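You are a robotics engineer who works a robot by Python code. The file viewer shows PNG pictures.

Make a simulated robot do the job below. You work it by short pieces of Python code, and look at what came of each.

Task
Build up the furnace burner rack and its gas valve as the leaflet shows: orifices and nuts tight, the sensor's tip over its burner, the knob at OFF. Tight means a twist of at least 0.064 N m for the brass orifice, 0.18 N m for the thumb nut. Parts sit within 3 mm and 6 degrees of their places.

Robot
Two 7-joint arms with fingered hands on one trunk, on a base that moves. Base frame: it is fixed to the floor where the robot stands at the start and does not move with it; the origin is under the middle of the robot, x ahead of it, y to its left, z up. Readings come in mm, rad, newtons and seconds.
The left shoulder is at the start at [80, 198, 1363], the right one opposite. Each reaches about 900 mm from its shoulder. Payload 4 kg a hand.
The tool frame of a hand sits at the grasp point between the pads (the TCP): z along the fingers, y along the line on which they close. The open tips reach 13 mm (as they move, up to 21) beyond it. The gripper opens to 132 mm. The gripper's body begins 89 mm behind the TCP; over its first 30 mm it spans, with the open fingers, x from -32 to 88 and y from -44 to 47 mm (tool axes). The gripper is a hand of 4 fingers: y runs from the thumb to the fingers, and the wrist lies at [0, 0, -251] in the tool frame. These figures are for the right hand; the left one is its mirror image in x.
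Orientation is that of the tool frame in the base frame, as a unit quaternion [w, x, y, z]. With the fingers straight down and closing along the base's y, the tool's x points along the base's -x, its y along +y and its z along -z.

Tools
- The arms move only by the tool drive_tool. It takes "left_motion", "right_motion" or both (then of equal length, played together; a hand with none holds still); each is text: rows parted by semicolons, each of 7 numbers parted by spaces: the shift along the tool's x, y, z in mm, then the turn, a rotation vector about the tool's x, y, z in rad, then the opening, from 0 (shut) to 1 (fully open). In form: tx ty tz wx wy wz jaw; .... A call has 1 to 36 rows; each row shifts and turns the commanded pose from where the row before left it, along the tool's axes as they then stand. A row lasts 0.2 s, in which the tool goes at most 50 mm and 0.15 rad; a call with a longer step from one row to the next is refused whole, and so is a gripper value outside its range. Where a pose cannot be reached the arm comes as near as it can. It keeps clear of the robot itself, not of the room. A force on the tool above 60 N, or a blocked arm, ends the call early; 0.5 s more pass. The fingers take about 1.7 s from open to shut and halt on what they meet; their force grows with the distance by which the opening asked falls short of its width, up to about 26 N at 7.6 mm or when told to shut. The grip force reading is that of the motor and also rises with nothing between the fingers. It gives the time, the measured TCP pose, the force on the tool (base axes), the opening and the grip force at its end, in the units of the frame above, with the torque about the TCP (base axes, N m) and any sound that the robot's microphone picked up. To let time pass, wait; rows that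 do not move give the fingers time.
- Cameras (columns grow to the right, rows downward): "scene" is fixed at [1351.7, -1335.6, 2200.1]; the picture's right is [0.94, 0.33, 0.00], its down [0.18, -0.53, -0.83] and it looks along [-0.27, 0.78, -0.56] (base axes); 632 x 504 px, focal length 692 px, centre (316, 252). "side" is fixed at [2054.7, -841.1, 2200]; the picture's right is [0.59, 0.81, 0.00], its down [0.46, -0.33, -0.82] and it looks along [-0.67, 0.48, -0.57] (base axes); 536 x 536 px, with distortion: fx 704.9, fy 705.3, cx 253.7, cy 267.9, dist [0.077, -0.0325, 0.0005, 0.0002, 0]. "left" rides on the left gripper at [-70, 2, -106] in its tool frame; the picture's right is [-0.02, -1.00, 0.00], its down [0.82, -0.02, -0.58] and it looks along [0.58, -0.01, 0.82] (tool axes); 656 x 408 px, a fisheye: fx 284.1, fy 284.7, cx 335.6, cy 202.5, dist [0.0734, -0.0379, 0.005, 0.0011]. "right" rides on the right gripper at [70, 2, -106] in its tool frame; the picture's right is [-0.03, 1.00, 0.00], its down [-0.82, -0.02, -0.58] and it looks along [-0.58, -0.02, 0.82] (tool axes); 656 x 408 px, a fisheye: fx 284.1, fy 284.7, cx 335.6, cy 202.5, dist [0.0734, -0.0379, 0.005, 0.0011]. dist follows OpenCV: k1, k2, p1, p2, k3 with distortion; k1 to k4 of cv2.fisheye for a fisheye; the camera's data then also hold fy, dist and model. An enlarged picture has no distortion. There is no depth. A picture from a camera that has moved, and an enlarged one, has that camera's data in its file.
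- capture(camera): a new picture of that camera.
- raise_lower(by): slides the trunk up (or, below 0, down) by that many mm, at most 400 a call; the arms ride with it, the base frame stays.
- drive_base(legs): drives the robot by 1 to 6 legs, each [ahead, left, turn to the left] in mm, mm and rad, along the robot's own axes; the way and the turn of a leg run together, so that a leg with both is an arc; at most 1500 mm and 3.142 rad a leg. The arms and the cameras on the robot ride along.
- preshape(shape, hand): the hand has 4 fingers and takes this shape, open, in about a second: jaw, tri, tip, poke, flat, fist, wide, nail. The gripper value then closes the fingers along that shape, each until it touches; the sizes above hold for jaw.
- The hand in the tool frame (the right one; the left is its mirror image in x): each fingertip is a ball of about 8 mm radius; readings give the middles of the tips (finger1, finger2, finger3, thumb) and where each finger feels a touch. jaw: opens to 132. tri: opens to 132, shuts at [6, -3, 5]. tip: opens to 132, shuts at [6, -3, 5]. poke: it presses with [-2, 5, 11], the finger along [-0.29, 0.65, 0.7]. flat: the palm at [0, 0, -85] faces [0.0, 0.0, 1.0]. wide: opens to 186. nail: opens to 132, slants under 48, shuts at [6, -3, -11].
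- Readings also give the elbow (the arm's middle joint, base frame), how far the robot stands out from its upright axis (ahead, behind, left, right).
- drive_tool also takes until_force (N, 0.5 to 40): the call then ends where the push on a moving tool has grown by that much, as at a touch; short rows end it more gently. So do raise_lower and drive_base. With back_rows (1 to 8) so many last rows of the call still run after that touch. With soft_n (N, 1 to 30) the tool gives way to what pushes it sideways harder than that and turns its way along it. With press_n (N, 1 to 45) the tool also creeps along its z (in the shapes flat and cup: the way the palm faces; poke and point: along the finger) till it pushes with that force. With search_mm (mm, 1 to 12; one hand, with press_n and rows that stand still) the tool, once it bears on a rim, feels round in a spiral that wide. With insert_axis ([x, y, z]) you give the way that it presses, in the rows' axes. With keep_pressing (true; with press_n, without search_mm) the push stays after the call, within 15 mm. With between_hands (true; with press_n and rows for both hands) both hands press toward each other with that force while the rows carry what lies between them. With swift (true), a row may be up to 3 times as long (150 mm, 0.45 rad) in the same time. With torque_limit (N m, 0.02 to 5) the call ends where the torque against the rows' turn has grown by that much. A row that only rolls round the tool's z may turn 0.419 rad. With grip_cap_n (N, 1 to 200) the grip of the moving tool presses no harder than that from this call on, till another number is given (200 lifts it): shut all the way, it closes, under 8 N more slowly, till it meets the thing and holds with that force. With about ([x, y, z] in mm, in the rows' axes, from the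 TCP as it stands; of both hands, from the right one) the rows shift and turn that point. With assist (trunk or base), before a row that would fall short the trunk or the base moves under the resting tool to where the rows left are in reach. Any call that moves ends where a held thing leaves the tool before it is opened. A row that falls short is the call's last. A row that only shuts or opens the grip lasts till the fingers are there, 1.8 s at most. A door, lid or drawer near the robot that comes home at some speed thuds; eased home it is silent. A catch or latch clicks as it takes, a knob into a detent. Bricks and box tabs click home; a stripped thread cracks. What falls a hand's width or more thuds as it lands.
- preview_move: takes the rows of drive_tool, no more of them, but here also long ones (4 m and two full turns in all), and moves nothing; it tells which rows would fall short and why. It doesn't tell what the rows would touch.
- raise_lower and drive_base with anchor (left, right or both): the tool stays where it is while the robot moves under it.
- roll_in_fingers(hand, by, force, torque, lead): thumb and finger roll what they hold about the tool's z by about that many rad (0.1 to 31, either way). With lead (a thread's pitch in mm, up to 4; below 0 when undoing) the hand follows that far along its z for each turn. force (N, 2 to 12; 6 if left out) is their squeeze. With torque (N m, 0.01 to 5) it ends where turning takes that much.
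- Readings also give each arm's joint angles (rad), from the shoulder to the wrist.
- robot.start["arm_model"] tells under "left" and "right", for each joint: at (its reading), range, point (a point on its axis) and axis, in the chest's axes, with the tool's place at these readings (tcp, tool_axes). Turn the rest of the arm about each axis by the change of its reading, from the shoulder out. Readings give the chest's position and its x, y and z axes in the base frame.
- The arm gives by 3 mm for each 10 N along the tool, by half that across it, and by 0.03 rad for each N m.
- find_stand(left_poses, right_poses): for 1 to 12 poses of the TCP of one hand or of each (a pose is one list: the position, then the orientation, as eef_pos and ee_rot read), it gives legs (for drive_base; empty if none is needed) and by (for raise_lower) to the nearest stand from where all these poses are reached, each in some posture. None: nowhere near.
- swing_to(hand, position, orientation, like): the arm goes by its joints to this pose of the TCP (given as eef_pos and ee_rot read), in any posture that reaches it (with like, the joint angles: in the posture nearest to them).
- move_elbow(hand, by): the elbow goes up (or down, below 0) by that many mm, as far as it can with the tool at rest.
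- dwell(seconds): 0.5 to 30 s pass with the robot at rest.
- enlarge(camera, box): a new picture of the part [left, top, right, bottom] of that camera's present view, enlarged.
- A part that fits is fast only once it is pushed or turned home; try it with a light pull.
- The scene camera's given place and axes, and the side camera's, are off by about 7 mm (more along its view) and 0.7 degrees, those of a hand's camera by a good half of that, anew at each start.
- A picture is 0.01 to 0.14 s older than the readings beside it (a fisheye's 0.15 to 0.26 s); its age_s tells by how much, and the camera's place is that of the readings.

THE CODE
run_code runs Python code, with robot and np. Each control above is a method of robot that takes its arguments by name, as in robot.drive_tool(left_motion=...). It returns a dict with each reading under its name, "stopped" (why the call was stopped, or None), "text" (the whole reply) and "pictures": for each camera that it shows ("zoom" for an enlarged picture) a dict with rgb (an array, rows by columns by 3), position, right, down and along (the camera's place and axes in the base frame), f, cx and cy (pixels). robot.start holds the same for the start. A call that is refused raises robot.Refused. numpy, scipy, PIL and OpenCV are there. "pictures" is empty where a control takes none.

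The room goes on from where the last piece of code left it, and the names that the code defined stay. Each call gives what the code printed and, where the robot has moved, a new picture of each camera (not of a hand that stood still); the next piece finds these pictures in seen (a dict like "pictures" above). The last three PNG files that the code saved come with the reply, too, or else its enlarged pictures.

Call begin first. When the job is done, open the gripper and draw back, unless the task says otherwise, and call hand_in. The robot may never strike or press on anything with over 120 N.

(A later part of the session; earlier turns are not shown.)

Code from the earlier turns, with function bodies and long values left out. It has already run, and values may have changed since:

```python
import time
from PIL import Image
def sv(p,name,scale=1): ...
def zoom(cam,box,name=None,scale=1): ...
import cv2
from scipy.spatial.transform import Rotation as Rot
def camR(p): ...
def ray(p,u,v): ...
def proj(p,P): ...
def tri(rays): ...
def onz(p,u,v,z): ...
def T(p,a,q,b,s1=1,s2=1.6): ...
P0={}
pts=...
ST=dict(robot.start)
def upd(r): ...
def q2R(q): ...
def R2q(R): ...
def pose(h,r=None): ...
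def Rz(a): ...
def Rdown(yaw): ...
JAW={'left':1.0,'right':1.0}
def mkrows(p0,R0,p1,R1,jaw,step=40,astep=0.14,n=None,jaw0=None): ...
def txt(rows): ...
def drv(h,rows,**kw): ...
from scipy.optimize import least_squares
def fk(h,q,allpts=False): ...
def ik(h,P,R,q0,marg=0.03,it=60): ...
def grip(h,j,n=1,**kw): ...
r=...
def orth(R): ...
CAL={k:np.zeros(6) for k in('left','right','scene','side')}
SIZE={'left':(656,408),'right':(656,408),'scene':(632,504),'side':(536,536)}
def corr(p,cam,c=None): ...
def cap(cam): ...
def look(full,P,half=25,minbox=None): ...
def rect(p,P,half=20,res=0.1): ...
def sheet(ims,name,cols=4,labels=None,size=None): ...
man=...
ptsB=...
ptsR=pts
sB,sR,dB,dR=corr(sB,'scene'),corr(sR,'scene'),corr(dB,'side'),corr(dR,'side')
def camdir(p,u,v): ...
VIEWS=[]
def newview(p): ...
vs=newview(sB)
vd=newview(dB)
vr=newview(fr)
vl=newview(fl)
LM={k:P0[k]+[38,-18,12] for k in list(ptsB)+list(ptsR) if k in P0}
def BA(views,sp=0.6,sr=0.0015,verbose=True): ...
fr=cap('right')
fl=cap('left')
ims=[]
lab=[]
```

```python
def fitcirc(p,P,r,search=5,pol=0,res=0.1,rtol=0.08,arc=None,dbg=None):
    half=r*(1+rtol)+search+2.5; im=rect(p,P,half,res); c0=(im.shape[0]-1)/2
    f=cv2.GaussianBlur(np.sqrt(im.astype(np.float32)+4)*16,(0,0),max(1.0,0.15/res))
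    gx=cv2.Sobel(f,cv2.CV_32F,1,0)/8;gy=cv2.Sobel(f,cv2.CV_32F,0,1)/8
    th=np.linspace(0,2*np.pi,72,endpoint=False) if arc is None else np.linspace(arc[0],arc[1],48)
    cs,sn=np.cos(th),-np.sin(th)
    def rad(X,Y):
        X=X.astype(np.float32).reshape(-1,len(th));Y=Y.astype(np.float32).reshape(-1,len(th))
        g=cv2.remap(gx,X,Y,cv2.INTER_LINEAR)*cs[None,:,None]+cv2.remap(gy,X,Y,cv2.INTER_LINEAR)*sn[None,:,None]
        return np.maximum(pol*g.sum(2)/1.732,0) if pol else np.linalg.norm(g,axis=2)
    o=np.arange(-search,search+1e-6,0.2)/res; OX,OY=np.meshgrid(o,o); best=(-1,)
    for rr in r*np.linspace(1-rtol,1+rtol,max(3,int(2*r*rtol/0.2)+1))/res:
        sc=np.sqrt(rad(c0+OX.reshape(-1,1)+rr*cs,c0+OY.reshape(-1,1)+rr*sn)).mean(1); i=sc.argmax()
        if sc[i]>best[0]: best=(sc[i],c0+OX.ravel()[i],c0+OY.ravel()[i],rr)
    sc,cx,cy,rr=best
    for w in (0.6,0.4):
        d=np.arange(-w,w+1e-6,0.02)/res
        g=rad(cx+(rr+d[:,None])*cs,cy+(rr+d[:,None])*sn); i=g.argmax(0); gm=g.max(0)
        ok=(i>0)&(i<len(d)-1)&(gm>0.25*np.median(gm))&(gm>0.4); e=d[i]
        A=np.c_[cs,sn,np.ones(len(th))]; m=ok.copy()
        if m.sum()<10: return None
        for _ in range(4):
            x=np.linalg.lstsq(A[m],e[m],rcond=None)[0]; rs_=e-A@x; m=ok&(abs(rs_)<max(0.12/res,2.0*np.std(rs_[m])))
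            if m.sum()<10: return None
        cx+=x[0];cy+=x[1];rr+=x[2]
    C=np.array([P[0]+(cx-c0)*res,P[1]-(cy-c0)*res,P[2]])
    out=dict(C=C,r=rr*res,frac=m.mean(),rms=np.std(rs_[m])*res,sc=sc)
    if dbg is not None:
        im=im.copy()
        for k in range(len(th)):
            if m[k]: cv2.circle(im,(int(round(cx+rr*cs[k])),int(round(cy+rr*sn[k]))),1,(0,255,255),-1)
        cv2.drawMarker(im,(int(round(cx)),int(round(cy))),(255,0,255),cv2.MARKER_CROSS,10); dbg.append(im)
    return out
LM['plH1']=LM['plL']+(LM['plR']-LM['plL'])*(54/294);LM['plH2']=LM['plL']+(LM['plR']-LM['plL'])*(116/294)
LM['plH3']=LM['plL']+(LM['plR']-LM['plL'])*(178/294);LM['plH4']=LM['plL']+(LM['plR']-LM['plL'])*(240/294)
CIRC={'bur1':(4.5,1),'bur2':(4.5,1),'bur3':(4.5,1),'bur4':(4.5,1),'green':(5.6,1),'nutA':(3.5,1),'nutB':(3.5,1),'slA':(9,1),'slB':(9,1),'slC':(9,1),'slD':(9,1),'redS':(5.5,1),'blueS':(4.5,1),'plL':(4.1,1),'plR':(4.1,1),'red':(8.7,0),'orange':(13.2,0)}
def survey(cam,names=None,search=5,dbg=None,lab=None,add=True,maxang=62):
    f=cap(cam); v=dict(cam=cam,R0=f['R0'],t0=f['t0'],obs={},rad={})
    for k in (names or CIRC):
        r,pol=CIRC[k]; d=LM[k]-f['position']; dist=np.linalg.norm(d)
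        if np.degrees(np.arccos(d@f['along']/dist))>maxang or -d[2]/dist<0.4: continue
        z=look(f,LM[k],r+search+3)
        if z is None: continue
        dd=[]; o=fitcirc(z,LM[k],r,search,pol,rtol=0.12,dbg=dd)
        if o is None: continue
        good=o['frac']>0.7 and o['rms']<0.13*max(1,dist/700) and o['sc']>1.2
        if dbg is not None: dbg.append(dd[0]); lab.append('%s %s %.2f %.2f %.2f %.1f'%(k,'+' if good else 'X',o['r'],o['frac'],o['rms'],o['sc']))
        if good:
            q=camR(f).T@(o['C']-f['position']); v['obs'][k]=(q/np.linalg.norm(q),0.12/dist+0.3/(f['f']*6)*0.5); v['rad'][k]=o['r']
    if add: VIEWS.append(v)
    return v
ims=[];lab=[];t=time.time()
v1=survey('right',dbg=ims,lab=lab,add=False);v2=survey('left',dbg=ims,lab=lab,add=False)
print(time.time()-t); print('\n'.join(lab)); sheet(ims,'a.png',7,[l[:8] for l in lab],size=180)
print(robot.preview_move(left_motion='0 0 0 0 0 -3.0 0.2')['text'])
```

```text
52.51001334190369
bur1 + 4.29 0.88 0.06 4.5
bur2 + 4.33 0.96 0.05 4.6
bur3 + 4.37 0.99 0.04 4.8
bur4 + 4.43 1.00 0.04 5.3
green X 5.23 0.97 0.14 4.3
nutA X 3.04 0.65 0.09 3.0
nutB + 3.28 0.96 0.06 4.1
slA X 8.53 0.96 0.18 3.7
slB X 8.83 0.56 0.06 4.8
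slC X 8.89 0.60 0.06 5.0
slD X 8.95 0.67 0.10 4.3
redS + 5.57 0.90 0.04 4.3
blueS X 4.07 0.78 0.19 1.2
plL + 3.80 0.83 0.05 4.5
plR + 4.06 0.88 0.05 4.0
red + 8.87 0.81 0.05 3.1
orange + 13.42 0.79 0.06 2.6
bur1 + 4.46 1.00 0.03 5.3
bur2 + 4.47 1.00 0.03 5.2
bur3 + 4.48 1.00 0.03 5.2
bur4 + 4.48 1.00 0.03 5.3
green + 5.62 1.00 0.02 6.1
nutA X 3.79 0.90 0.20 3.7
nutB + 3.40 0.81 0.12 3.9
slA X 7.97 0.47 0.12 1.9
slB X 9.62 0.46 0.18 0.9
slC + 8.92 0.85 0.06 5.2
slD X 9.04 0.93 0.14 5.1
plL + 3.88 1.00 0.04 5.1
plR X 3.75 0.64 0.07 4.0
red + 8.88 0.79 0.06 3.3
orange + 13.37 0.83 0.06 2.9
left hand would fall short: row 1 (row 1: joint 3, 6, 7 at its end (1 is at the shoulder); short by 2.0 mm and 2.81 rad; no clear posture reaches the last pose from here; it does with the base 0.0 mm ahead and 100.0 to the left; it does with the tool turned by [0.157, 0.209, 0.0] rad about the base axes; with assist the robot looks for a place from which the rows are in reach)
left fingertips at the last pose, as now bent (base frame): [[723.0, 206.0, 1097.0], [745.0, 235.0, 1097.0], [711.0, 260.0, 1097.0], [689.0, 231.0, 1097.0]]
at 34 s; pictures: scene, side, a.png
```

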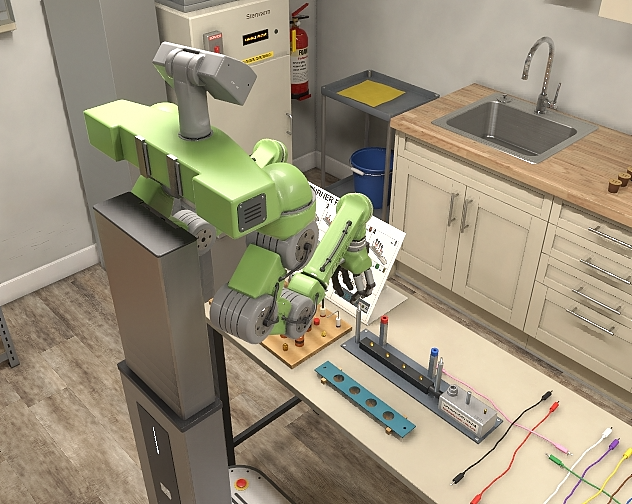

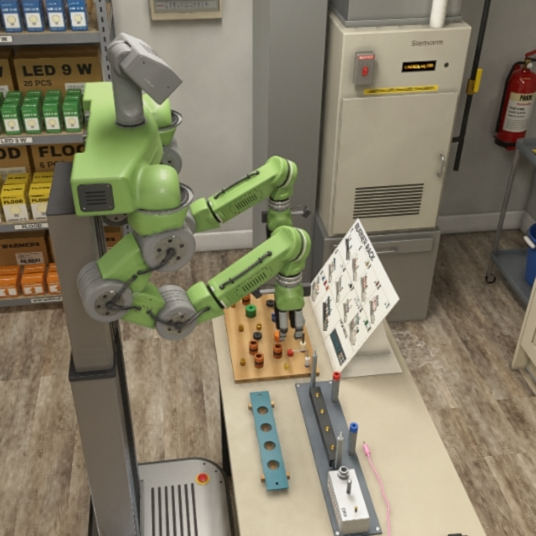

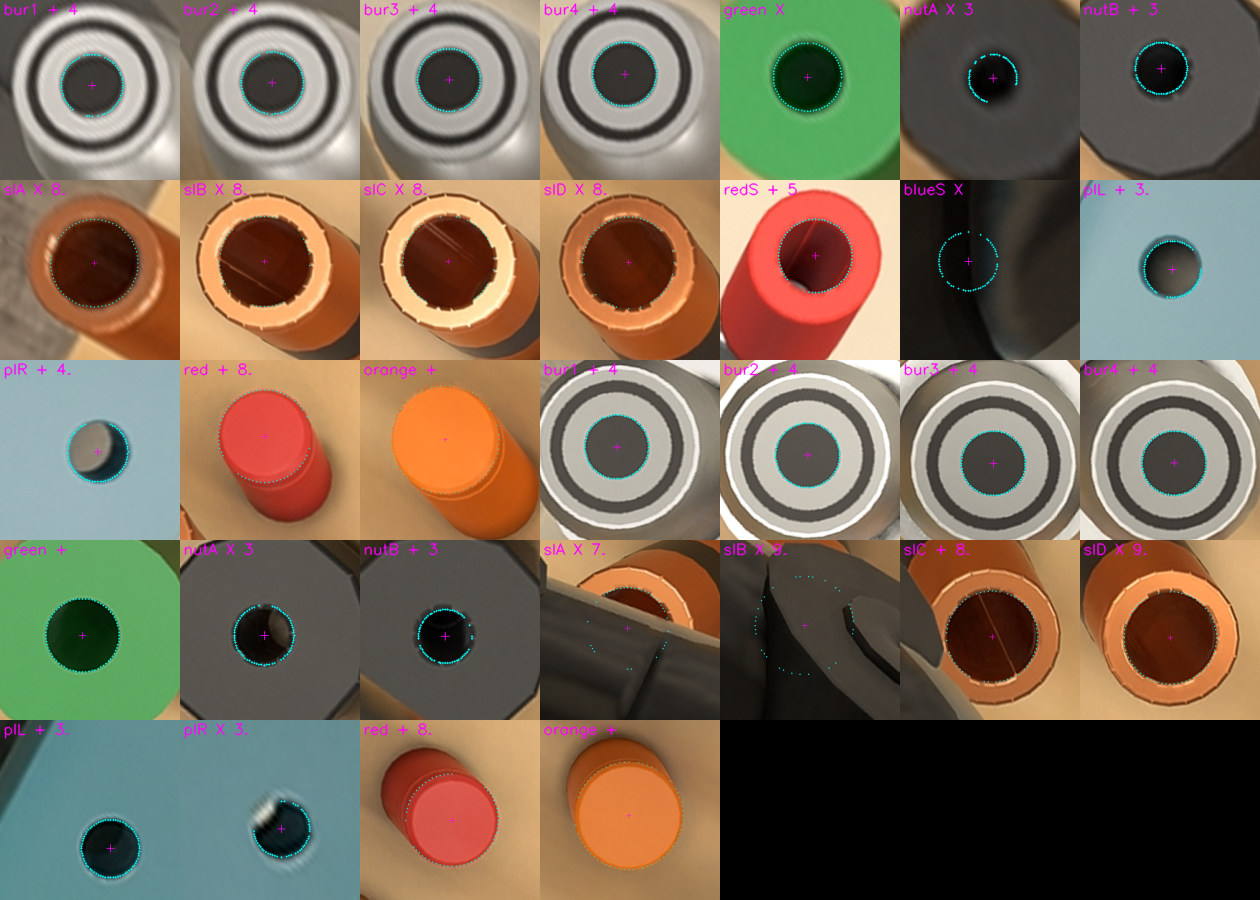

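```python
za=corr(zoom('scene',[270,175,410,325]),'scene'); zb=corr(zoom('side',[300,215,410,380]),'side')
PHI=np.radians(-28.3); TA=np.array([np.cos(PHI),np.sin(PHI),0]); TN=np.array([-np.sin(PHI),np.cos(PHI),0]); EZ=np.array([0,0,1.]); HD=PHI+np.pi/2
def an(P): P=np.array(P,float); return np.stack([P@TA,P@TN,P[...,2]],-1)
def W(a,n,z): return a*TA+n*TN+z*EZ
for k,a,b in [('TL',(207,22),(445,18)),('TR',(538,197),(659,437)),('BR',(410,503),(335,825)),('BL',(98,312),(179,387))]:
    P,e=T(za,a,zb,b); print(k,an(P),e)
for k in LM: print(k,an(LM[k]),end='; ')
print(); print('robot',an(ST['chest position']),'L',an(ST['left_eef_pos']),'R',an(ST['right_eef_pos']))
def goto(h,P,R,jaw=None,step=40,astep=0.14,check=True,fine=0,**kw):
    jaw=JAW[h] if jaw is None else jaw; P=np.array(P,float)
    p0,R0=pose(h); rows=mkrows(p0,R0,P,R,jaw,step,astep)
    if check:
        t=robot.preview_move(**{h+'_motion':txt(rows)})['text']
        if 'short' in t: print('PREVIEW',t[:400]); return None
    for i in range(0,len(rows),36):
        r=drv(h,rows[i:i+36],**kw)
        if r['stopped']: return r
    for l in r['text'].split('\n'):
        if 'out of reach' in l: print('  ',l)
    p1,R1=pose(h); e=np.linalg.norm(p1-P); ea=np.linalg.norm(Rot.from_matrix(R1.T@R).as_rotvec())
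    if e>2.5 or ea>0.015: print('  goto err',h,an(p1)-an(P),'%.3f'%ea)
    return r
def survey(cam,names=None,search=5,dbg=None,lab=None,add=True,maxang=58):
    f=cap(cam); v=dict(cam=cam,R0=f['R0'],t0=f['t0'],obs={},rad={})
    for k in (names or CIRC):
        r,pol=CIRC[k]; d=LM[k]-f['position']; dist=np.linalg.norm(d)
        if np.degrees(np.arccos(d@f['along']/dist))>maxang or -d[2]/dist<0.4: continue
        z=look(f,LM[k],r+search+3)
        if z is None: continue
        dd=[]; o=fitcirc(z,LM[k],r,search,pol,rtol=0.08,dbg=dd)
        if o is None: continue
        good=o['frac']>0.55 and o['rms']<0.16*max(1,dist/700) and o['sc']>(2.8 if dist<1000 else 1.8)
        if dbg is not None: dbg.append(dd[0]); lab.append('%s %s %.2f %.2f %.2f %.1f'%(k,'+' if good else 'X',o['r'],o['frac'],o['rms'],o['sc']))
        if good:
            q=camR(f).T@(o['C']-f['position']); v['obs'][k]=(q/np.linalg.norm(q),(0.1+o['rms'])/dist+0.15/(f['f']*6)); v['rad'][k]=o['r']
    if add: VIEWS.append(v)
    return v
CIRC.pop('red');CIRC.pop('orange'); CIRC.update(plH1=(14,0),plH4=(14,0))
grip('right',1.0); robot.preshape(shape='jaw',hand='left'); grip('left',1.0)
ims=[];lab=[]
survey('left',dbg=ims,lab=lab); 
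goto('right',W(930,500,1030),Rdown(HD)); survey('right',dbg=ims,lab=lab)
print('\n'.join(lab)); sheet(ims,'a.png',8,[l[:8] for l in lab],size=150)
print(ST['right_joint angles'])
```

```text
TL [ 362.85  824.61 1085.43] [0.11 0.11]
TR [ 784.11  824.85 1083.49] [0.49 0.49]
BR [789.41 671.85 834.52] [5.42 5.42]
BL [362.19 673.19 817.74] [5.93 5.93]
bur1 [411.22 598.02 916.4 ]; bur2 [474.83 598.03 915.05]; bur3 [539.52 598.31 913.65]; bur4 [605.62 598.02 912.86]; slA [423.77 463.09 873.02]; slB [660.71 454.77 872.17]; slC [716.98 461.8  871.21]; slD [683.95 521.64 871.31]; green [486.4  469.94 864.28]; nutA [448.53 537.49 851.81]; nutB [600.46 474.21 850.38]; orange [613.31 536.47 855.71]; red [686.13 558.84 848.31]; oA [437.09 420.27 857.82]; oB [556.37 430.45 856.12]; oC [558.35 485.27 857.94]; oD [706.34 416.8  855.67]; ign [673.49 597.54 901.57]; spring [737.31 537.52 847.14]; st1 [873.3  597.56 855.55]; st2 [932.84 597.46 855.36]; st3 [992.12 597.33 854.05]; st4 [1053.01  597.34  853.98]; postL [818.37 597.26 964.92]; postR [1108.61  596.83  962.16]; redS [872.7  645.17 921.16]; blueS [1053.01  645.4   919.86]; reg [1155.22  596.03  892.9 ]; stem [1202.92  596.63  910.02]; shaft [1253.91  600.4   884.41]; plL [835.87 447.43 833.07]; plR [1127.92  445.38  833.13]; boltFR [1268.74  559.36  820.46]; boltFL [802.1  560.91 823.38]; bcFR [767.42 386.75 832.8 ]; bcBR [768.46 627.09 832.98]; bcFL [378.52 388.63 835.32]; plH1 [889.51 447.05 833.08]; plH2 [951.1  446.62 833.09]; plH3 [1012.69  446.19  833.1 ]; plH4 [1074.28  445.76  833.12]; 
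robot [ 741.85  143.68 1421.4 ] L [ 520.47  545.33 1086.5 ] R [ 870.49  508.46 1083.9 ]
bur1 + 4.46 1.00 0.03 5.2
bur2 + 4.48 1.00 0.03 5.1
bur3 + 4.49 1.00 0.03 5.3
bur4 + 4.48 1.00 0.03 5.2
green + 5.62 1.00 0.03 6.0
nutA X 3.82 0.94 0.19 3.7
nutB + 3.37 0.69 0.04 3.9
slA + 9.01 0.82 0.11 5.1
slB + 8.97 0.85 0.11 4.7
slC X 8.46 0.46 0.08 2.3
slD + 9.03 0.94 0.15 4.9
plL + 3.86 0.65 0.05 3.3
plR + 3.76 0.68 0.08 3.9
plH1 X 15.14 0.76 0.08 2.5
plH4 + 14.97 0.82 0.09 3.7
bur3 + 4.29 0.99 0.05 4.8
bur4 + 4.34 0.97 0.05 4.8
nutB + 3.05 0.99 0.12 3.5
slB + 8.60 0.90 0.13 4.2
slC + 8.78 0.79 0.05 4.9
slD + 8.81 0.88 0.05 4.4
redS + 5.56 1.00 0.03 4.6
blueS + 4.10 1.00 0.04 4.3
plL + 4.05 0.81 0.10 4.6
plR + 4.11 0.97 0.07 4.1
plH1 + 14.93 0.68 0.07 3.5
plH4 + 15.42 0.88 0.06 3.3
[-0.03, -0.874, 1.391, 1.492, 2.011, 2.681, 0.469]
at 38 s; pictures: scene, right, left, side, a.png
```

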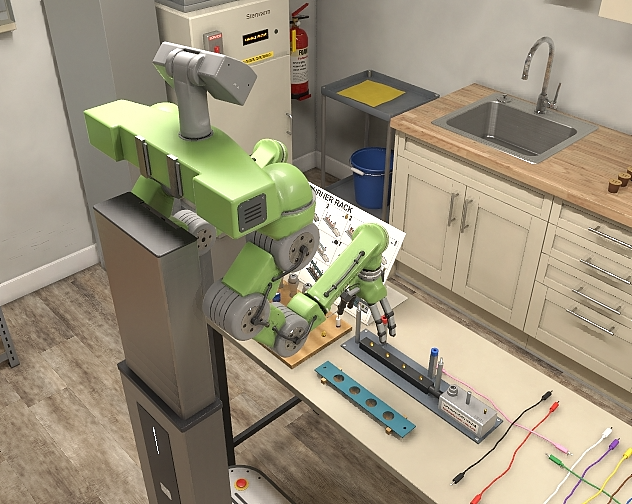

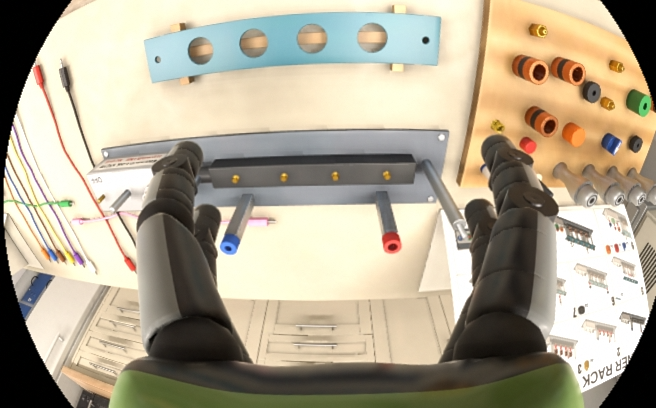

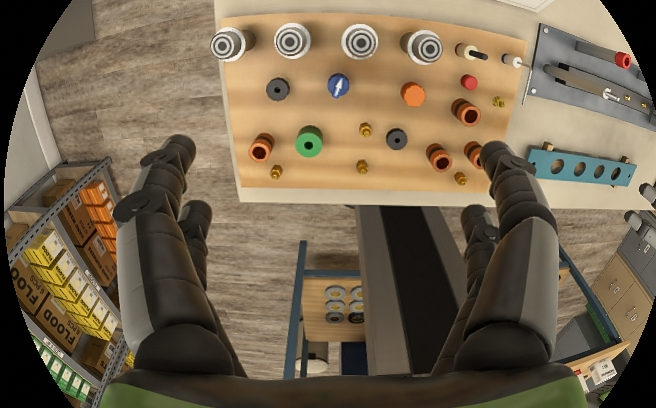

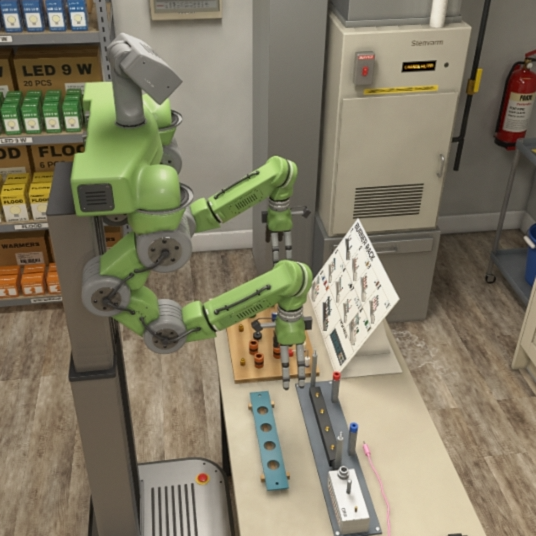

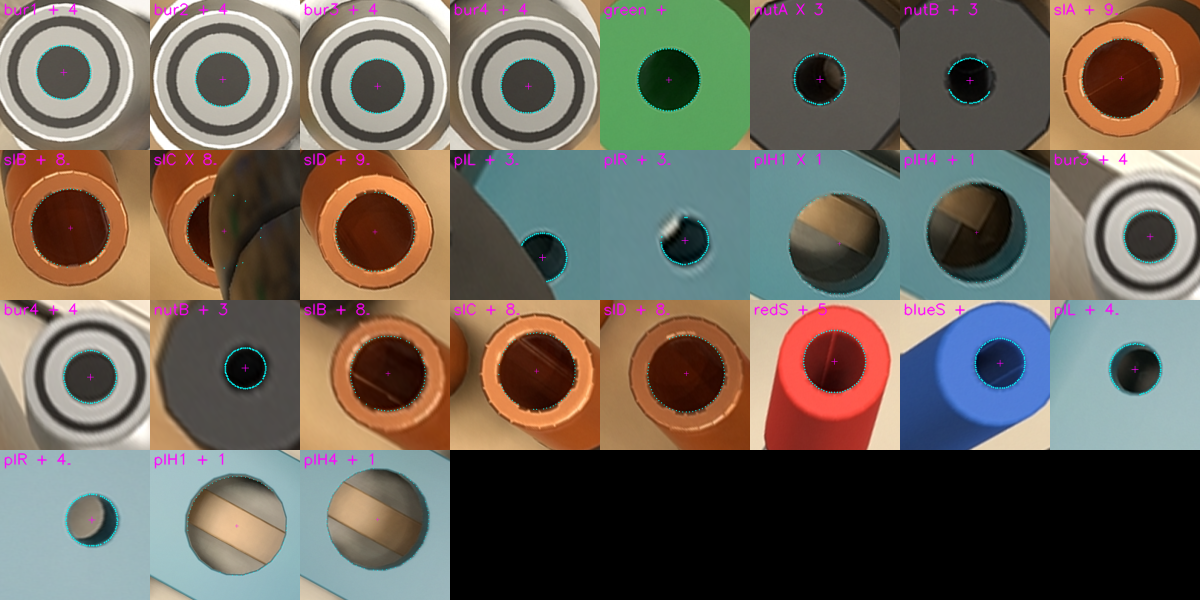

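```python
CIRC.pop('plH1');CIRC.pop('plH4'); CIRC['blueS']=(4.1,1)
for v in VIEWS:
    v['obs'].pop('plH1',None);v['obs'].pop('plH4',None)
def Rt(yaw,tilt=0,roll=0): return Rdown(yaw)@Rot.from_rotvec([roll,tilt,0]).as_matrix()
goto('right',W(1050,480,1030),Rdown(HD+0.7)); v=survey('right'); print(list(v['obs']))
for (a,n,z,y) in [(560,490,1010,HD),(540,500,1000,HD-1.2),(560,520,1020,HD-2.2),(570,520,1000,HD-3.14),(660,520,1020,HD-4.3)]:
    r=goto('left',W(a,n,z),Rdown(y))
    if r is None: break
    v=survey('left'); print(list(v['obs']),ST['left_joint angles'])
s,D=BA(VIEWS)
```

```text
PREVIEW right hand would fall short: row 3, 4, 5, 6 (row 3: the arm would meet the robot's body; short by 20.0 mm and 0.122 rad; no clear posture reaches the last pose from here; it does with the base 0.0 mm ahead and 100.0 to the left; it does with the tool turned by [0.052, -0.262, 0.0] rad about the base axes; with assist the robot looks for a place from which the rows are in reach)
right fingertips at
['bur3', 'bur4', 'nutB', 'slB', 'slC', 'slD', 'redS', 'blueS', 'plL', 'plR']
['green', 'nutA', 'slA', 'slB'] [-0.056, -0.934, 1.363, 1.515, 1.016, -2.538, 2.642]
['bur3', 'green', 'nutA', 'nutB', 'slA'] [0.017, -0.775, 1.183, 1.567, 1.07, -2.609, 1.429]
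['nutB'] [-0.051, -0.733, 1.25, 1.47, 1.086, -2.623, 0.506]
['bur2', 'bur3', 'bur4', 'green', 'nutA', 'nutB', 'slA', 'slC', 'slD'] [-0.087, -0.675, 1.136, 1.504, 1.042, -2.578, -0.435]
['bur3', 'bur4', 'nutB'] [-0.368, -0.665, 1.285, 1.356, 1.059, -2.595, -1.292]
left [-1.88 -1.5   2.87  0.23 -1.3   1.59]
right [-4.12  1.24 -1.52  3.35 -0.57 -0.56]
scene [  4.53   1.66   0.52 -16.82  15.3    5.48]
side [ 0.09 -4.6  -7.91  0.4   6.09  0.13]
0 scene [ 0.  0. -0. -0. -0. -0.] n 37 rms 0.56 worst slB 1.54
1 side [-0.  0.  0.  0. -0. -0.] n 37 rms 0.44 worst bcFL 1.26
2 right [ 0.54  0.46  0.07  0.55 -2.02 -0.41] n 19 rms 2.41 worst bur2 6.18
3 left [-0.05 -0.72  0.3  -1.4   0.06 -0.56] n 12 rms 1.84 worst bur1 3.17
4 left [ 0.38 -0.34  0.13 -1.12 -0.42 -1.58] n 11 rms 0.07 worst slD 0.14
5 right [-0.22 -0.24 -0.01 -0.34  0.89  0.19] n 10 rms 0.04 worst plL 0.09
6 right [-0.21 -0.23 -0.01 -0.36  0.91  0.21] n 10 rms 0.04 worst plL 0.09
7 left [-0.42  1.09 -0.29  1.52  0.54 -0.22] n 4 rms 0.10 worst nutA 0.17
8 left [-0.32 -0.14 -0.28  0.14 -0.66 13.08] n 5 rms 0.11 worst bur3 0.15
9 left [ 0.41  0.71 -0.03  1.12 -0.69 -0.08] n 1 rms 0.05 worst nutB 0.05
10 left [-0.24 -1.35  2.08 -0.7   0.63 -0.3 ] n 9 rms 0.07 worst nutB 0.19
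11 left [ 0.13  0.69 -1.54  0.75  0.02 -0.48] n 3 rms 0.12 worst bur3 0.14
at 49 s; pictures: scene, left, side, 218_zoom.png, 219_zoom.png, 220_zoom.png
```

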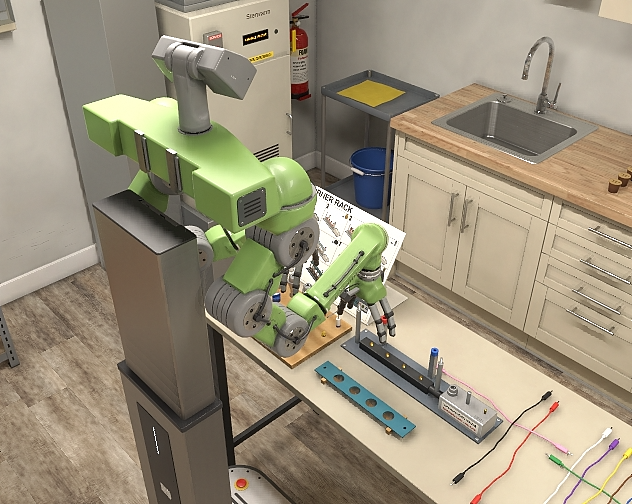

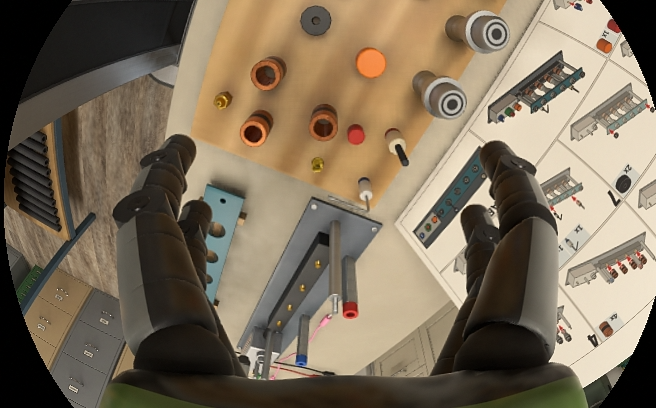

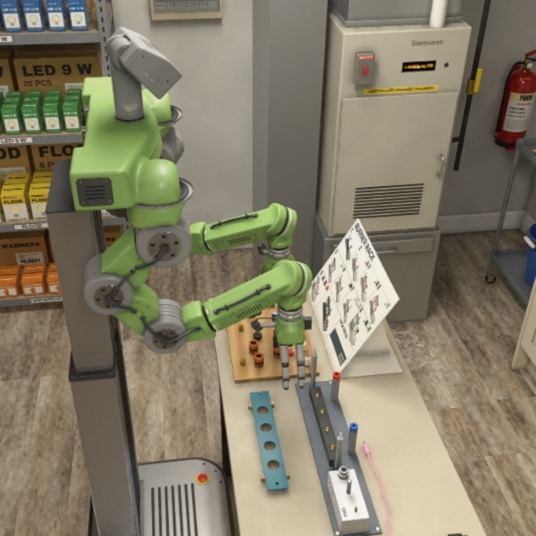

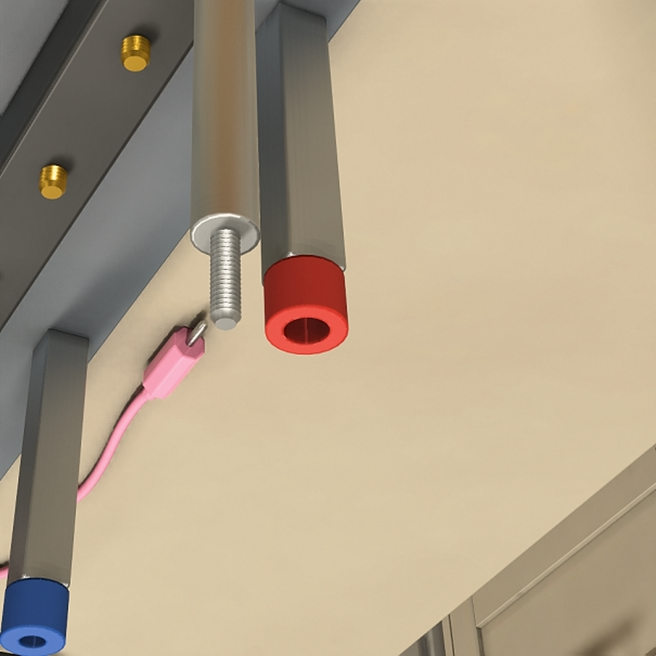

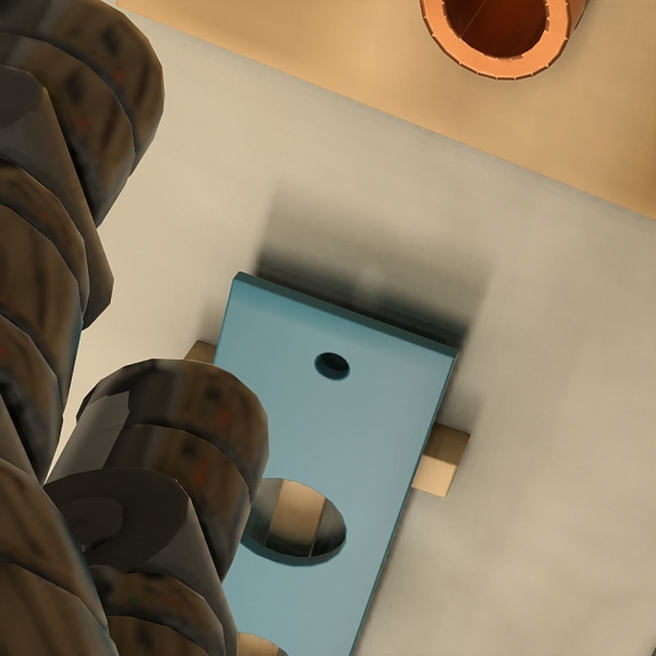

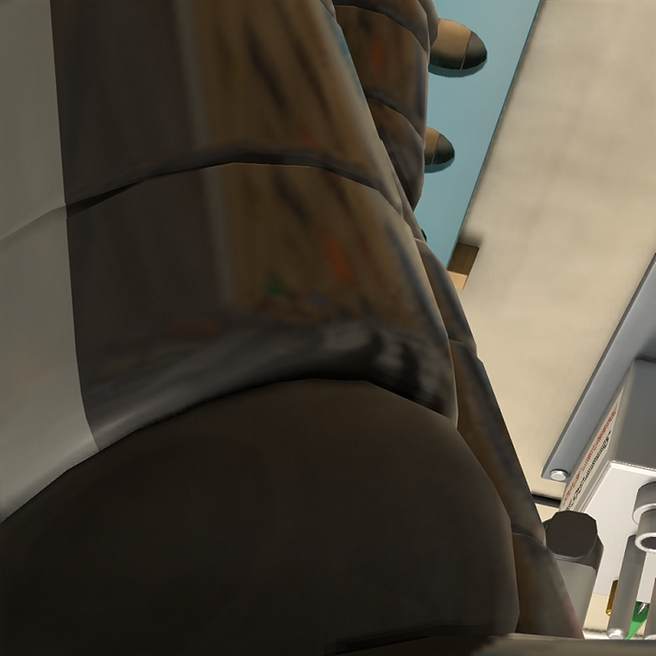

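```python
VIEWS[:]=[VIEWS[i] for i in (0,1,4,5,7,10)]
def rest(t=0.6): return upd(robot.dwell(seconds=t))
def nozoom(): Image.new('RGB',(8,8)).save('n.png')
for (a,n,z,y) in [(660,520,1020,HD-4.3),(600,540,980,HD-3.14),(520,560,1000,HD-2.2),(540,500,980,HD-1.2),(600,510,1020,HD-0.3)]:
    r=goto('left',W(a,n,z),Rdown(y))
    if r is None: break
    rest(); v=survey('left',search=6); print(list(v['obs']),ST['left_joint angles'])
s,D=BA(VIEWS); nozoom()
```

```text
['bur3', 'bur4', 'nutB', 'redS', 'plL'] [-0.37, -0.668, 1.279, 1.363, 1.058, -2.594, -1.3]
  goto err left [-1.14  2.34  0.5 ] 0.010
['bur3', 'bur4', 'green', 'nutA', 'nutB', 'slA', 'redS', 'plL'] [-0.164, -0.688, 1.304, 1.227, 0.876, -2.34, -0.531]
['bur1', 'bur2', 'bur3', 'bur4', 'green', 'nutA', 'slA'] [0.075, -0.712, 1.473, 1.08, 0.864, -2.334, 0.162]
['bur3', 'green', 'nutA', 'nutB', 'slA'] [0.014, -1.021, 1.525, 1.285, 0.798, -2.234, 1.157]
  goto err left [ 0.66 -1.79 -1.7 ] 0.007
['bur1', 'bur2', 'bur3', 'green', 'nutA', 'slA', 'slB', 'slC', 'plL'] [-0.192, -0.956, 1.613, 1.281, 1.004, -2.527, 2.47]
left [-1.76 -1.66  2.12  0.82 -0.74  4.34]
right [-4.38  0.96 -1.74  6.27 -1.32  0.43]
scene [  4.12   0.42   0.3  -17.78  15.61   5.99]
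side [-1.2  -5.49 -6.98 -0.37  6.78  1.75]
0 scene [ 0.  0. -0. -0. -0. -0.] n 37 rms 0.56 worst slB 1.43
1 side [-0.  0.  0.  0. -0. -0.] n 37 rms 0.43 worst bcFL 1.31
2 left [ 0.02 -0.64 -0.4  -1.    0.31 -1.58] n 11 rms 0.06 worst plL 0.13
3 right [ 0.07 -0.05  0.04 -0.25  0.1  -0.05] n 10 rms 0.09 worst plL 0.15
4 left [-0.86  0.62 -0.96  1.34  0.91  0.2 ] n 4 rms 0.18 worst nutA 0.33
5 left [ 0.34 -1.31  1.13 -0.78 -1.15  0.93] n 9 rms 0.04 worst slA 0.06
6 left [ 0.06  0.5  -0.27  1.1  -0.26  0.47] n 5 rms 0.05 worst plL 0.06
7 left [-0.29  0.48  0.62  0.42  0.55  0.08] n 8 rms 0.07 worst slA 0.17
8 left [ 0.38  0.44  0.23  0.48  0.05 -1.14] n 7 rms 0.04 worst slA 0.08
9 left [-0.42 -0.69 -0.31 -0.9   0.48  0.04] n 5 rms 0.04 worst nutB 0.05
10 left [ 0.57  0.22  0.02  0.9  -1.02  0.64] n 9 rms 0.04 worst nutA 0.07
at 62 s; pictures: scene, left, side, n.png
```

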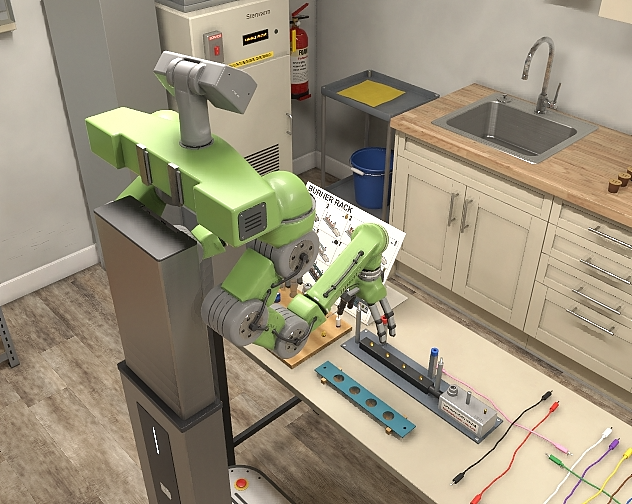

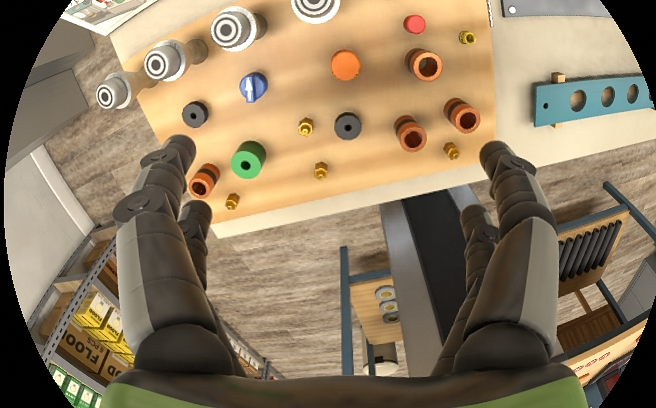

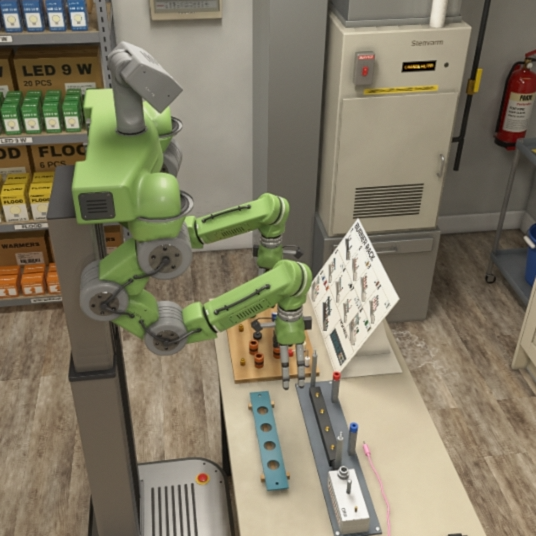

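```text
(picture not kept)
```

```python
r=goto('left',W(500,500,1020),Rdown(HD-1.5)); r=goto('left',W(440,500,1020),Rdown(HD-2.6))
for (a,n,z,y,t,ro) in [(800,500,1030,HD,0,0),(720,520,1020,HD,0,0),(740,540,1020,HD+1.2,0,0),(800,540,1020,HD-1.2,0,0),(920,540,1030,HD-1.4,0.0,0),(900,600,1030,HD,0.45,0),(950,560,1030,HD,0.2,0.4),(900,560,1030,HD,0.2,-0.4),(930,560,1030,HD+1.4,0,0)]:
    r=goto('right',W(a,n,z),Rt(y,t,ro))
    if r is None: continue
    rest(); v=survey('right',search=5); print(list(v['obs']),ST['right_joint angles'])
s,D=BA(VIEWS); nozoom()
```

```text
PREVIEW left hand would fall short: row 9 (row 9: the arm would meet the robot's body; short by 11.0 mm and 0.14 rad; no clear posture reaches the last pose from here; it does with the base 71.0 mm ahead and 71.0 to the left; it does with the tool turned by [0.105, 0.244, 0.0] rad about the base axes; with assist the robot looks for a place from which the rows are in reach)
left fingertips at the last pos
PREVIEW left hand would fall short: row 10, 11, 12, 13, 14, 15, 16, 17 (row 10: the arm would meet the robot's body; short by 7.0 mm and 0.105 rad; no clear posture reaches the last pose from here; it does with the base 0.0 mm ahead and 100.0 to the left; it does with the tool turned by [0.175, 0.192, 0.0] rad about the base axes; with assist the robot looks for a place from which the rows are in reach)
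l
['bur1', 'bur2', 'green', 'nutB', 'slD', 'redS', 'plL', 'plR'] [-0.473, -0.756, 1.433, 1.346, 1.972, 2.723, 0.869]
  goto err right [ 0.09 -2.   -1.6 ] 0.025
['green', 'nutB', 'slA', 'slD', 'blueS', 'plL'] [-0.632, -0.499, 1.328, 1.147, 2.114, 2.562, 1.138]
  goto err right [-0.11  0.92  1.3 ] 0.042
['bur1', 'bur2', 'bur3', 'bur4', 'nutA', 'nutB', 'redS'] [-0.567, -0.518, 1.539, 0.857, 2.197, 2.436, 0.024]
['redS', 'blueS', 'plL'] [-0.414, -0.513, 1.218, 1.29, 2.035, 2.655, 2.073]
['redS', 'blueS', 'plL', 'plR'] [-0.063, -0.686, 1.328, 1.354, 2.035, 2.648, 1.929]
  goto err right [-2.47  0.82 -1.1 ] 0.008
['bur3', 'bur4', 'nutA', 'nutB', 'slB', 'slC', 'redS', 'plL', 'plR'] [-0.086, 0.068, 1.431, 0.103, 1.923, 2.822, 0.401]
['blueS', 'plL', 'plR'] [-0.223, -0.503, 1.681, 0.574, 1.6, 2.707, 0.517]
['bur2', 'bur3', 'green', 'nutA', 'nutB', 'slB', 'slC', 'slD', 'redS', 'blueS', 'plL'] [0.15, -0.473, 1.522, 0.775, 2.251, 2.868, 0.272]
['bur3', 'bur4', 'green', 'nutA', 'nutB', 'slB', 'slC', 'slD', 'redS', 'plL'] [-0.03, -0.747, 1.649, 1.035, 2.136, 2.527, -0.813]
left [-1.48 -0.28  0.47  0.86 -2.49  6.58]
right [-3.04  0.91 -2.55  3.68 -3.95  1.09]
scene [  1.14  -0.16   9.93 -17.37  16.8    7.97]
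side [-5.21 -6.88  3.08 -0.08  8.8   3.77]
0 scene [ 0.  0. -0. -0. -0. -0.] n 37 rms 0.59 worst slB 1.55
1 side [-0. -0.  0.  0. -0. -0.] n 37 rms 0.44 worst bcFL 1.29
2 left [-0.06 -1.13 -0.69 -1.06  0.42 -1.78] n 11 rms 0.08 worst plL 0.15
3 right [-0.97 -0.55  1.14 -0.2   2.47 -0.95] n 10 rms 0.08 worst nutB 0.16
4 left [-1.14  0.47 -0.93  1.07  1.14  0.19] n 4 rms 0.19 worst nutA 0.35
5 left [ 0.19 -1.49  1.2  -0.77 -0.94  0.91] n 9 rms 0.05 worst slA 0.08
6 left [-0.47  0.3  -0.29  0.52  0.09  0.51] n 5 rms 0.05 worst bur4 0.07
7 left [-0.54  0.27  0.79 -0.02  0.91  0.14] n 8 rms 0.06 worst slA 0.15
8 left [ 0.38  0.15  0.3   0.28  0.23 -1.23] n 7 rms 0.05 worst slA 0.09
9 left [-0.63 -0.76 -0.22 -0.98  0.8   0.08] n 5 rms 0.04 worst nutB 0.06
10 left [ 0.04 -0.03  0.    0.57 -0.8   0.6 ] n 9 rms 0.04 worst nutA 0.06
11 right [ 0.33  1.47 -1.15 -0.25 -0.91 -1.18] n 8 rms 0.10 worst green 0.19
12 right [ 0.67  0.19 -0.47 -0.43 -2.47 -0.34] n 6 rms 0.08 worst slA 0.15
13 right [0.69 0.1  0.25 0.49 0.58 0.28] n 7 rms 0.08 worst bur4 0.12
14 right [ 0.74  0.94  0.3   1.35 -0.72  0.97] n 3 rms 0.06 worst redS 0.08
15 right [ 0.01 -0.17  0.03  0.18  0.2   0.48] n 4 rms 0.09 worst plL 0.12
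16 right [ 0.24 -0.38  1.22 -0.57  0.49  0.4 ] n 9 rms 0.08 worst nutA 0.14
17 right [-0.32  0.46 -0.41  0.01  0.37 -0.66] n 3 rms 0.10 worst plR 0.11
18 right [-0.15 -0.18 -0.23  0.21 -0.12 -1.41] n 11 rms 0.06 worst slD 0.10
19 right [ 0.79  0.11 -0.39  0.65 -1.03  1.87] n 10 rms 0.07 worst plL 0.13
at 85 s; pictures: scene, right, side, n.png
```

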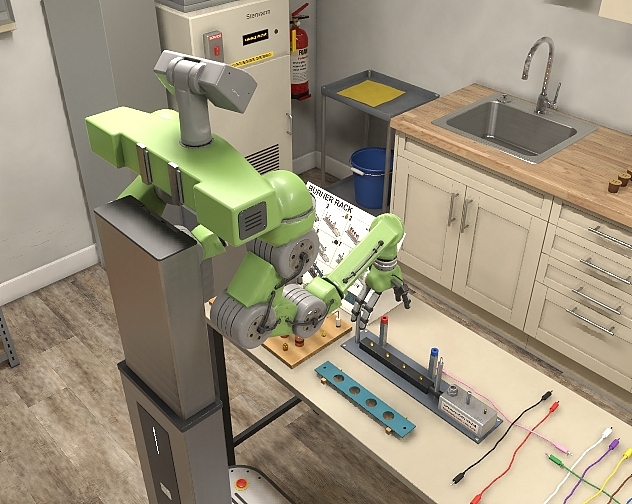

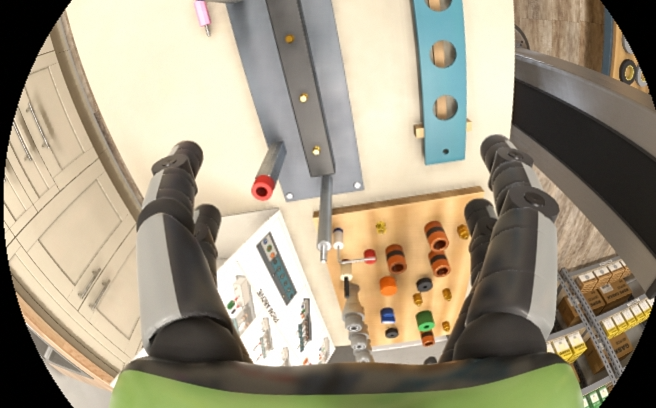

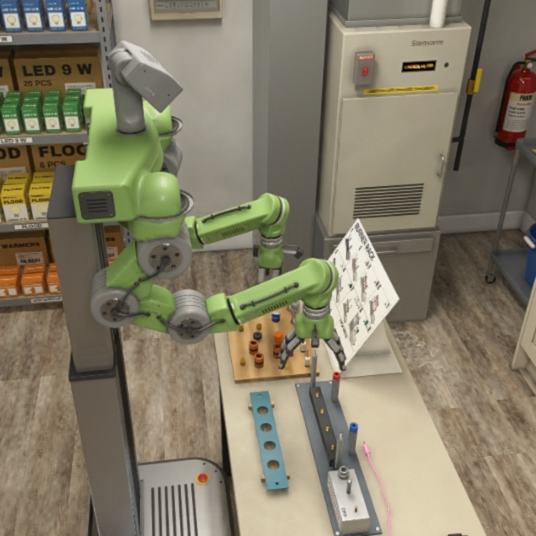

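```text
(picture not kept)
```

```python
class Halt(Exception): pass
def goto(h,P,R,jaw=None,step=40,astep=0.14,check=True,tol=2.5,**kw):
    jaw=JAW[h] if jaw is None else jaw; P=np.array(P,float)
    p0,R0=pose(h); rows=mkrows(p0,R0,P,R,jaw,step,astep)
    if check:
        t=robot.preview_move(**{h+'_motion':txt(rows if len(rows)<=36 else mkrows(p0,R0,P,R,jaw,n=36))})['text']
        if 'short' in t: raise Halt('PREVIEW '+t[:400])
    for i in range(0,len(rows),36):
        r=drv(h,rows[i:i+36],**kw)
        if r['stopped']:
            if 'until_force' in kw or 'torque_limit' in kw: return r
            raise Halt(r['stopped'])
    for l in r['text'].split('\n'):
        if 'out of reach' in l: print('  ',l)
    p1,R1=pose(h); e=np.linalg.norm(p1-P); ea=np.linalg.norm(Rot.from_matrix(R1.T@R).as_rotvec())
    if e>tol or ea>0.015: print('  goto err',h,an(p1)-an(P),'%.3f'%ea)
    return r
for k in CIRC: print(k,an(LM[k]))
for k in LM:
    if k not in CIRC: print(k,an(LM[k]),end='; ')
def vview(p,P,half=25,px=400,up=None):
    # virtual camera at p looking at P, world-up on top
    d=np.array(P,float)-p['position']; dist=np.linalg.norm(d); d/=dist
    up=EZ if up is None else up
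    rt=np.cross(d,up); rt/=np.linalg.norm(rt); dn=np.cross(d,rt)
    q=dict(position=p['position'],right=rt,down=dn,along=d,f=px/2*dist/half,cx=(px-1)/2,cy=(px-1)/2,cam=p.get('cam'))
    u,v=np.meshgrid(np.arange(px),np.arange(px))
    X=p['position']+100*(d+((u.ravel()-q['cx'])/q['f'])[:,None]*rt+((v.ravel()-q['cy'])/q['f'])[:,None]*dn)
    uv=proj(p,X).astype(np.float32); q['rgb']=cv2.remap(p['rgb'],uv[:,0].reshape(px,px),uv[:,1].reshape(px,px),cv2.INTER_CUBIC); return q
def peek(f,P,half=25,px=400,up=None):
    z=look(f,P,half*1.25)
    return None if z is None else vview(z,P,half,px,up)
f=cap('right'); fs=cap('scene'); fd=cap('side')
ims=[peek(ff,LM[k]+[0,0,dz],h)['rgb'] for ff,k,dz,h in [(f,'st1',0,15),(f,'postL',-8,18),(fs,'reg',-5,25),(fd,'reg',-5,25),(fs,'stem',-15,25),(fs,'shaft',-5,25)]]
sheet(ims,'a.png',3)
```

```text
bur1 [410.29 599.15 913.62]
bur2 [476.38 598.44 913.71]
bur3 [542.36 597.77 913.77]
bur4 [608.33 597.07 913.83]
green [486.98 470.1  863.9 ]
nutA [449.63 537.95 850.84]
nutB [601.23 473.96 850.96]
slA [424.41 463.65 871.88]
slB [661.37 453.56 872.05]
slC [718.9  460.61 871.98]
slD [686.13 520.31 871.9 ]
redS [875.83 642.27 923.98]
blueS [1055.71  640.38  924.16]
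plL [838.83 444.68 837.83]
plR [1128.8   441.65  837.5 ]
orange [614.74 535.78 856.16]; red [688.63 557.28 849.85]; oA [437.78 421.02 857.19]; oB [557.63 430.35 856.52]; oC [559.82 484.96 858.21]; oD [708.   415.76 857.41]; ign [675.67 596.05 902.37]; spring [739.45 535.71 848.82]; st1 [876.02 594.35 858.4 ]; st2 [935.   594.19 858.11]; st3 [995.06 593.07 858.23]; st4 [1055.67  592.81  858.46]; postL [820.74 594.83 966.71]; postR [1110.79  592.27  966.22]; reg [1157.34  591.01  897.63]; stem [1204.9   591.3   915.04]; shaft [1255.76  594.63  889.93]; boltFR [1270.49  553.62  826.58]; boltFL [804.64 558.29 825.81]; bcFR [769.1  385.41 835.21]; bcBR [770.91 624.65 834.63]; bcFL [378.76 389.82 834.25]; plH1 [889.51 447.05 833.08]; plH2 [951.1  446.62 833.09]; plH3 [1012.69  446.19  833.1 ]; plH4 [1074.28  445.76  833.12];
at 85 s; pictures: a.png
```

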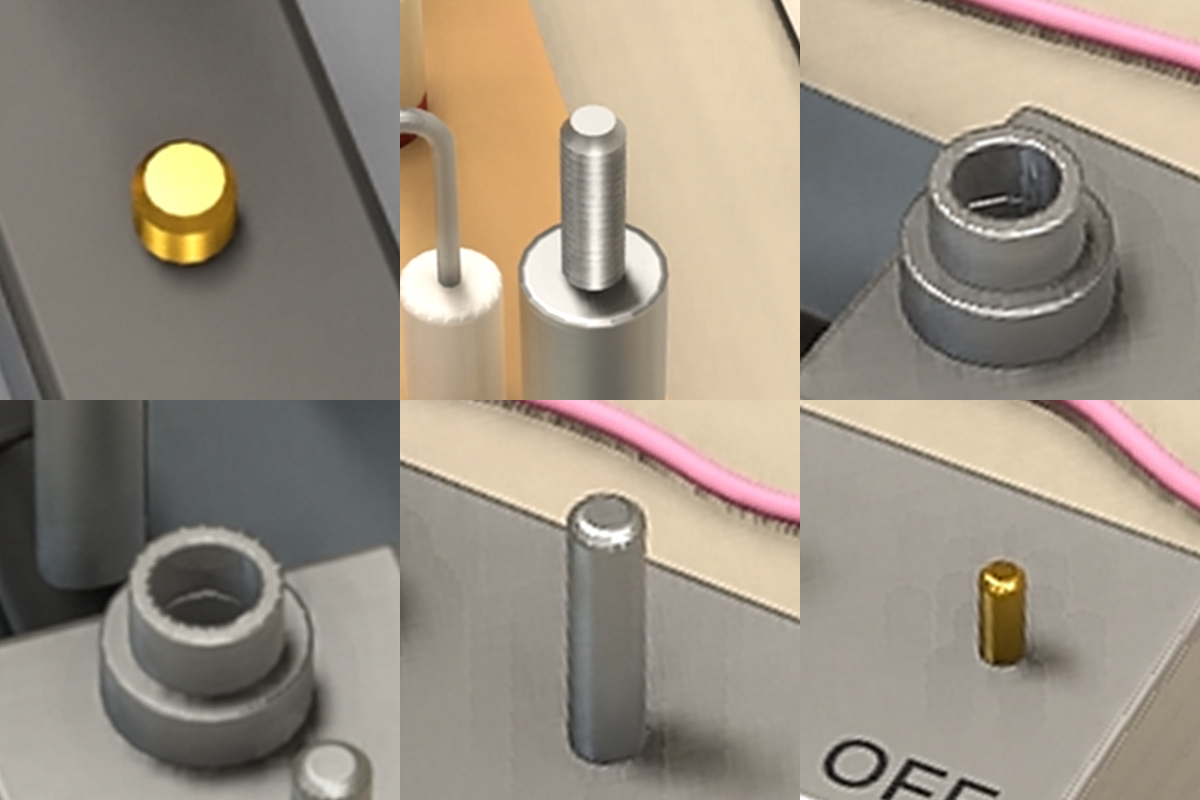

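```python
PHI=np.radians(-28.3)-0.0105; TA=np.array([np.cos(PHI),np.sin(PHI),0]); TN=np.array([-np.sin(PHI),np.cos(PHI),0]); HD=PHI+np.pi/2
goto('right',W(930,540,1030),Rdown(HD+0.2),jaw=0.15)
try:
    r=upd(robot.roll_in_fingers(hand='right',by=1.0)); print(r['text'])
except robot.Refused as e: print('refused',e)
import inspect
print([m for m in dir(robot) if not m.startswith('_')])
```

```text
time_s: 90.3
left_eef_pos: [769.4, 163.3, 1018.9]
left_ee_rot: [-0.003, -0.379, 0.925, 0.0]
left_force: [0.4, 0.2, -1.2]
left_mean force: [-0.1, 0.15, -0.03]
left_ft_torque: [0.01, -0.01, -0.02]
left_grip_width: 131.3
left_gripper_force: 0.2
left_shape: jaw
left_fingertips: [[-17.9, 73.5, 5.0], [18.4, 74.0, 5.4], [18.1, -73.9, 5.2], [-18.0, -73.7, 5.1]]
left_joint angles: [-0.192, -0.949, 1.602, 1.292, 1.018, -2.545, 2.484]
left_elbow: [581.4, -66.7, 1193.2]
right_eef_pos: [1074.2, 21.8, 1028.5]
right_ee_rot: [0.001, -0.592, 0.806, -0.001]
right_force: [0.0, -0.5, -0.3]
right_mean force: [0.0, 0.0, 0.0]
right_ft_torque: [-0.01, 0.01, -0.02]
right_grip_width: 0.3
right_gripper_force: 8.4
right_shape: tip
right_fingertips: [[18.7, 3.8, 5.3], [-16.7, 5.3, 6.3], [-18.3, -5.1, 4.9], [18.0, -6.3, 5.7]]
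right_joint angles: [-0.019, -0.775, 1.47, 1.342, 1.929, 2.768, 0.188]
right_elbow: [939.5, -232.0, 1175.3]
trunk travel left (down, up): [-814.0, 26.0]
robot x, y, heading: [721.0, -229.3, 1.074]
stands out: [461.0, 275.0, 286.0, 275.0]
chest position: [721.6, -226.0, 1402.6]
chest axes: [[0.4762, 0.8793, -0.001], [-0.8793, 0.4762, 0.0001], [0.0005, 0.0008, 1.0]]
fingers rolled: 0.0
strokes: 0
stopped: the jaws are shut, and hold nothing
['Refused', 'start']
at 90 s; pictures: scene, right, side
```

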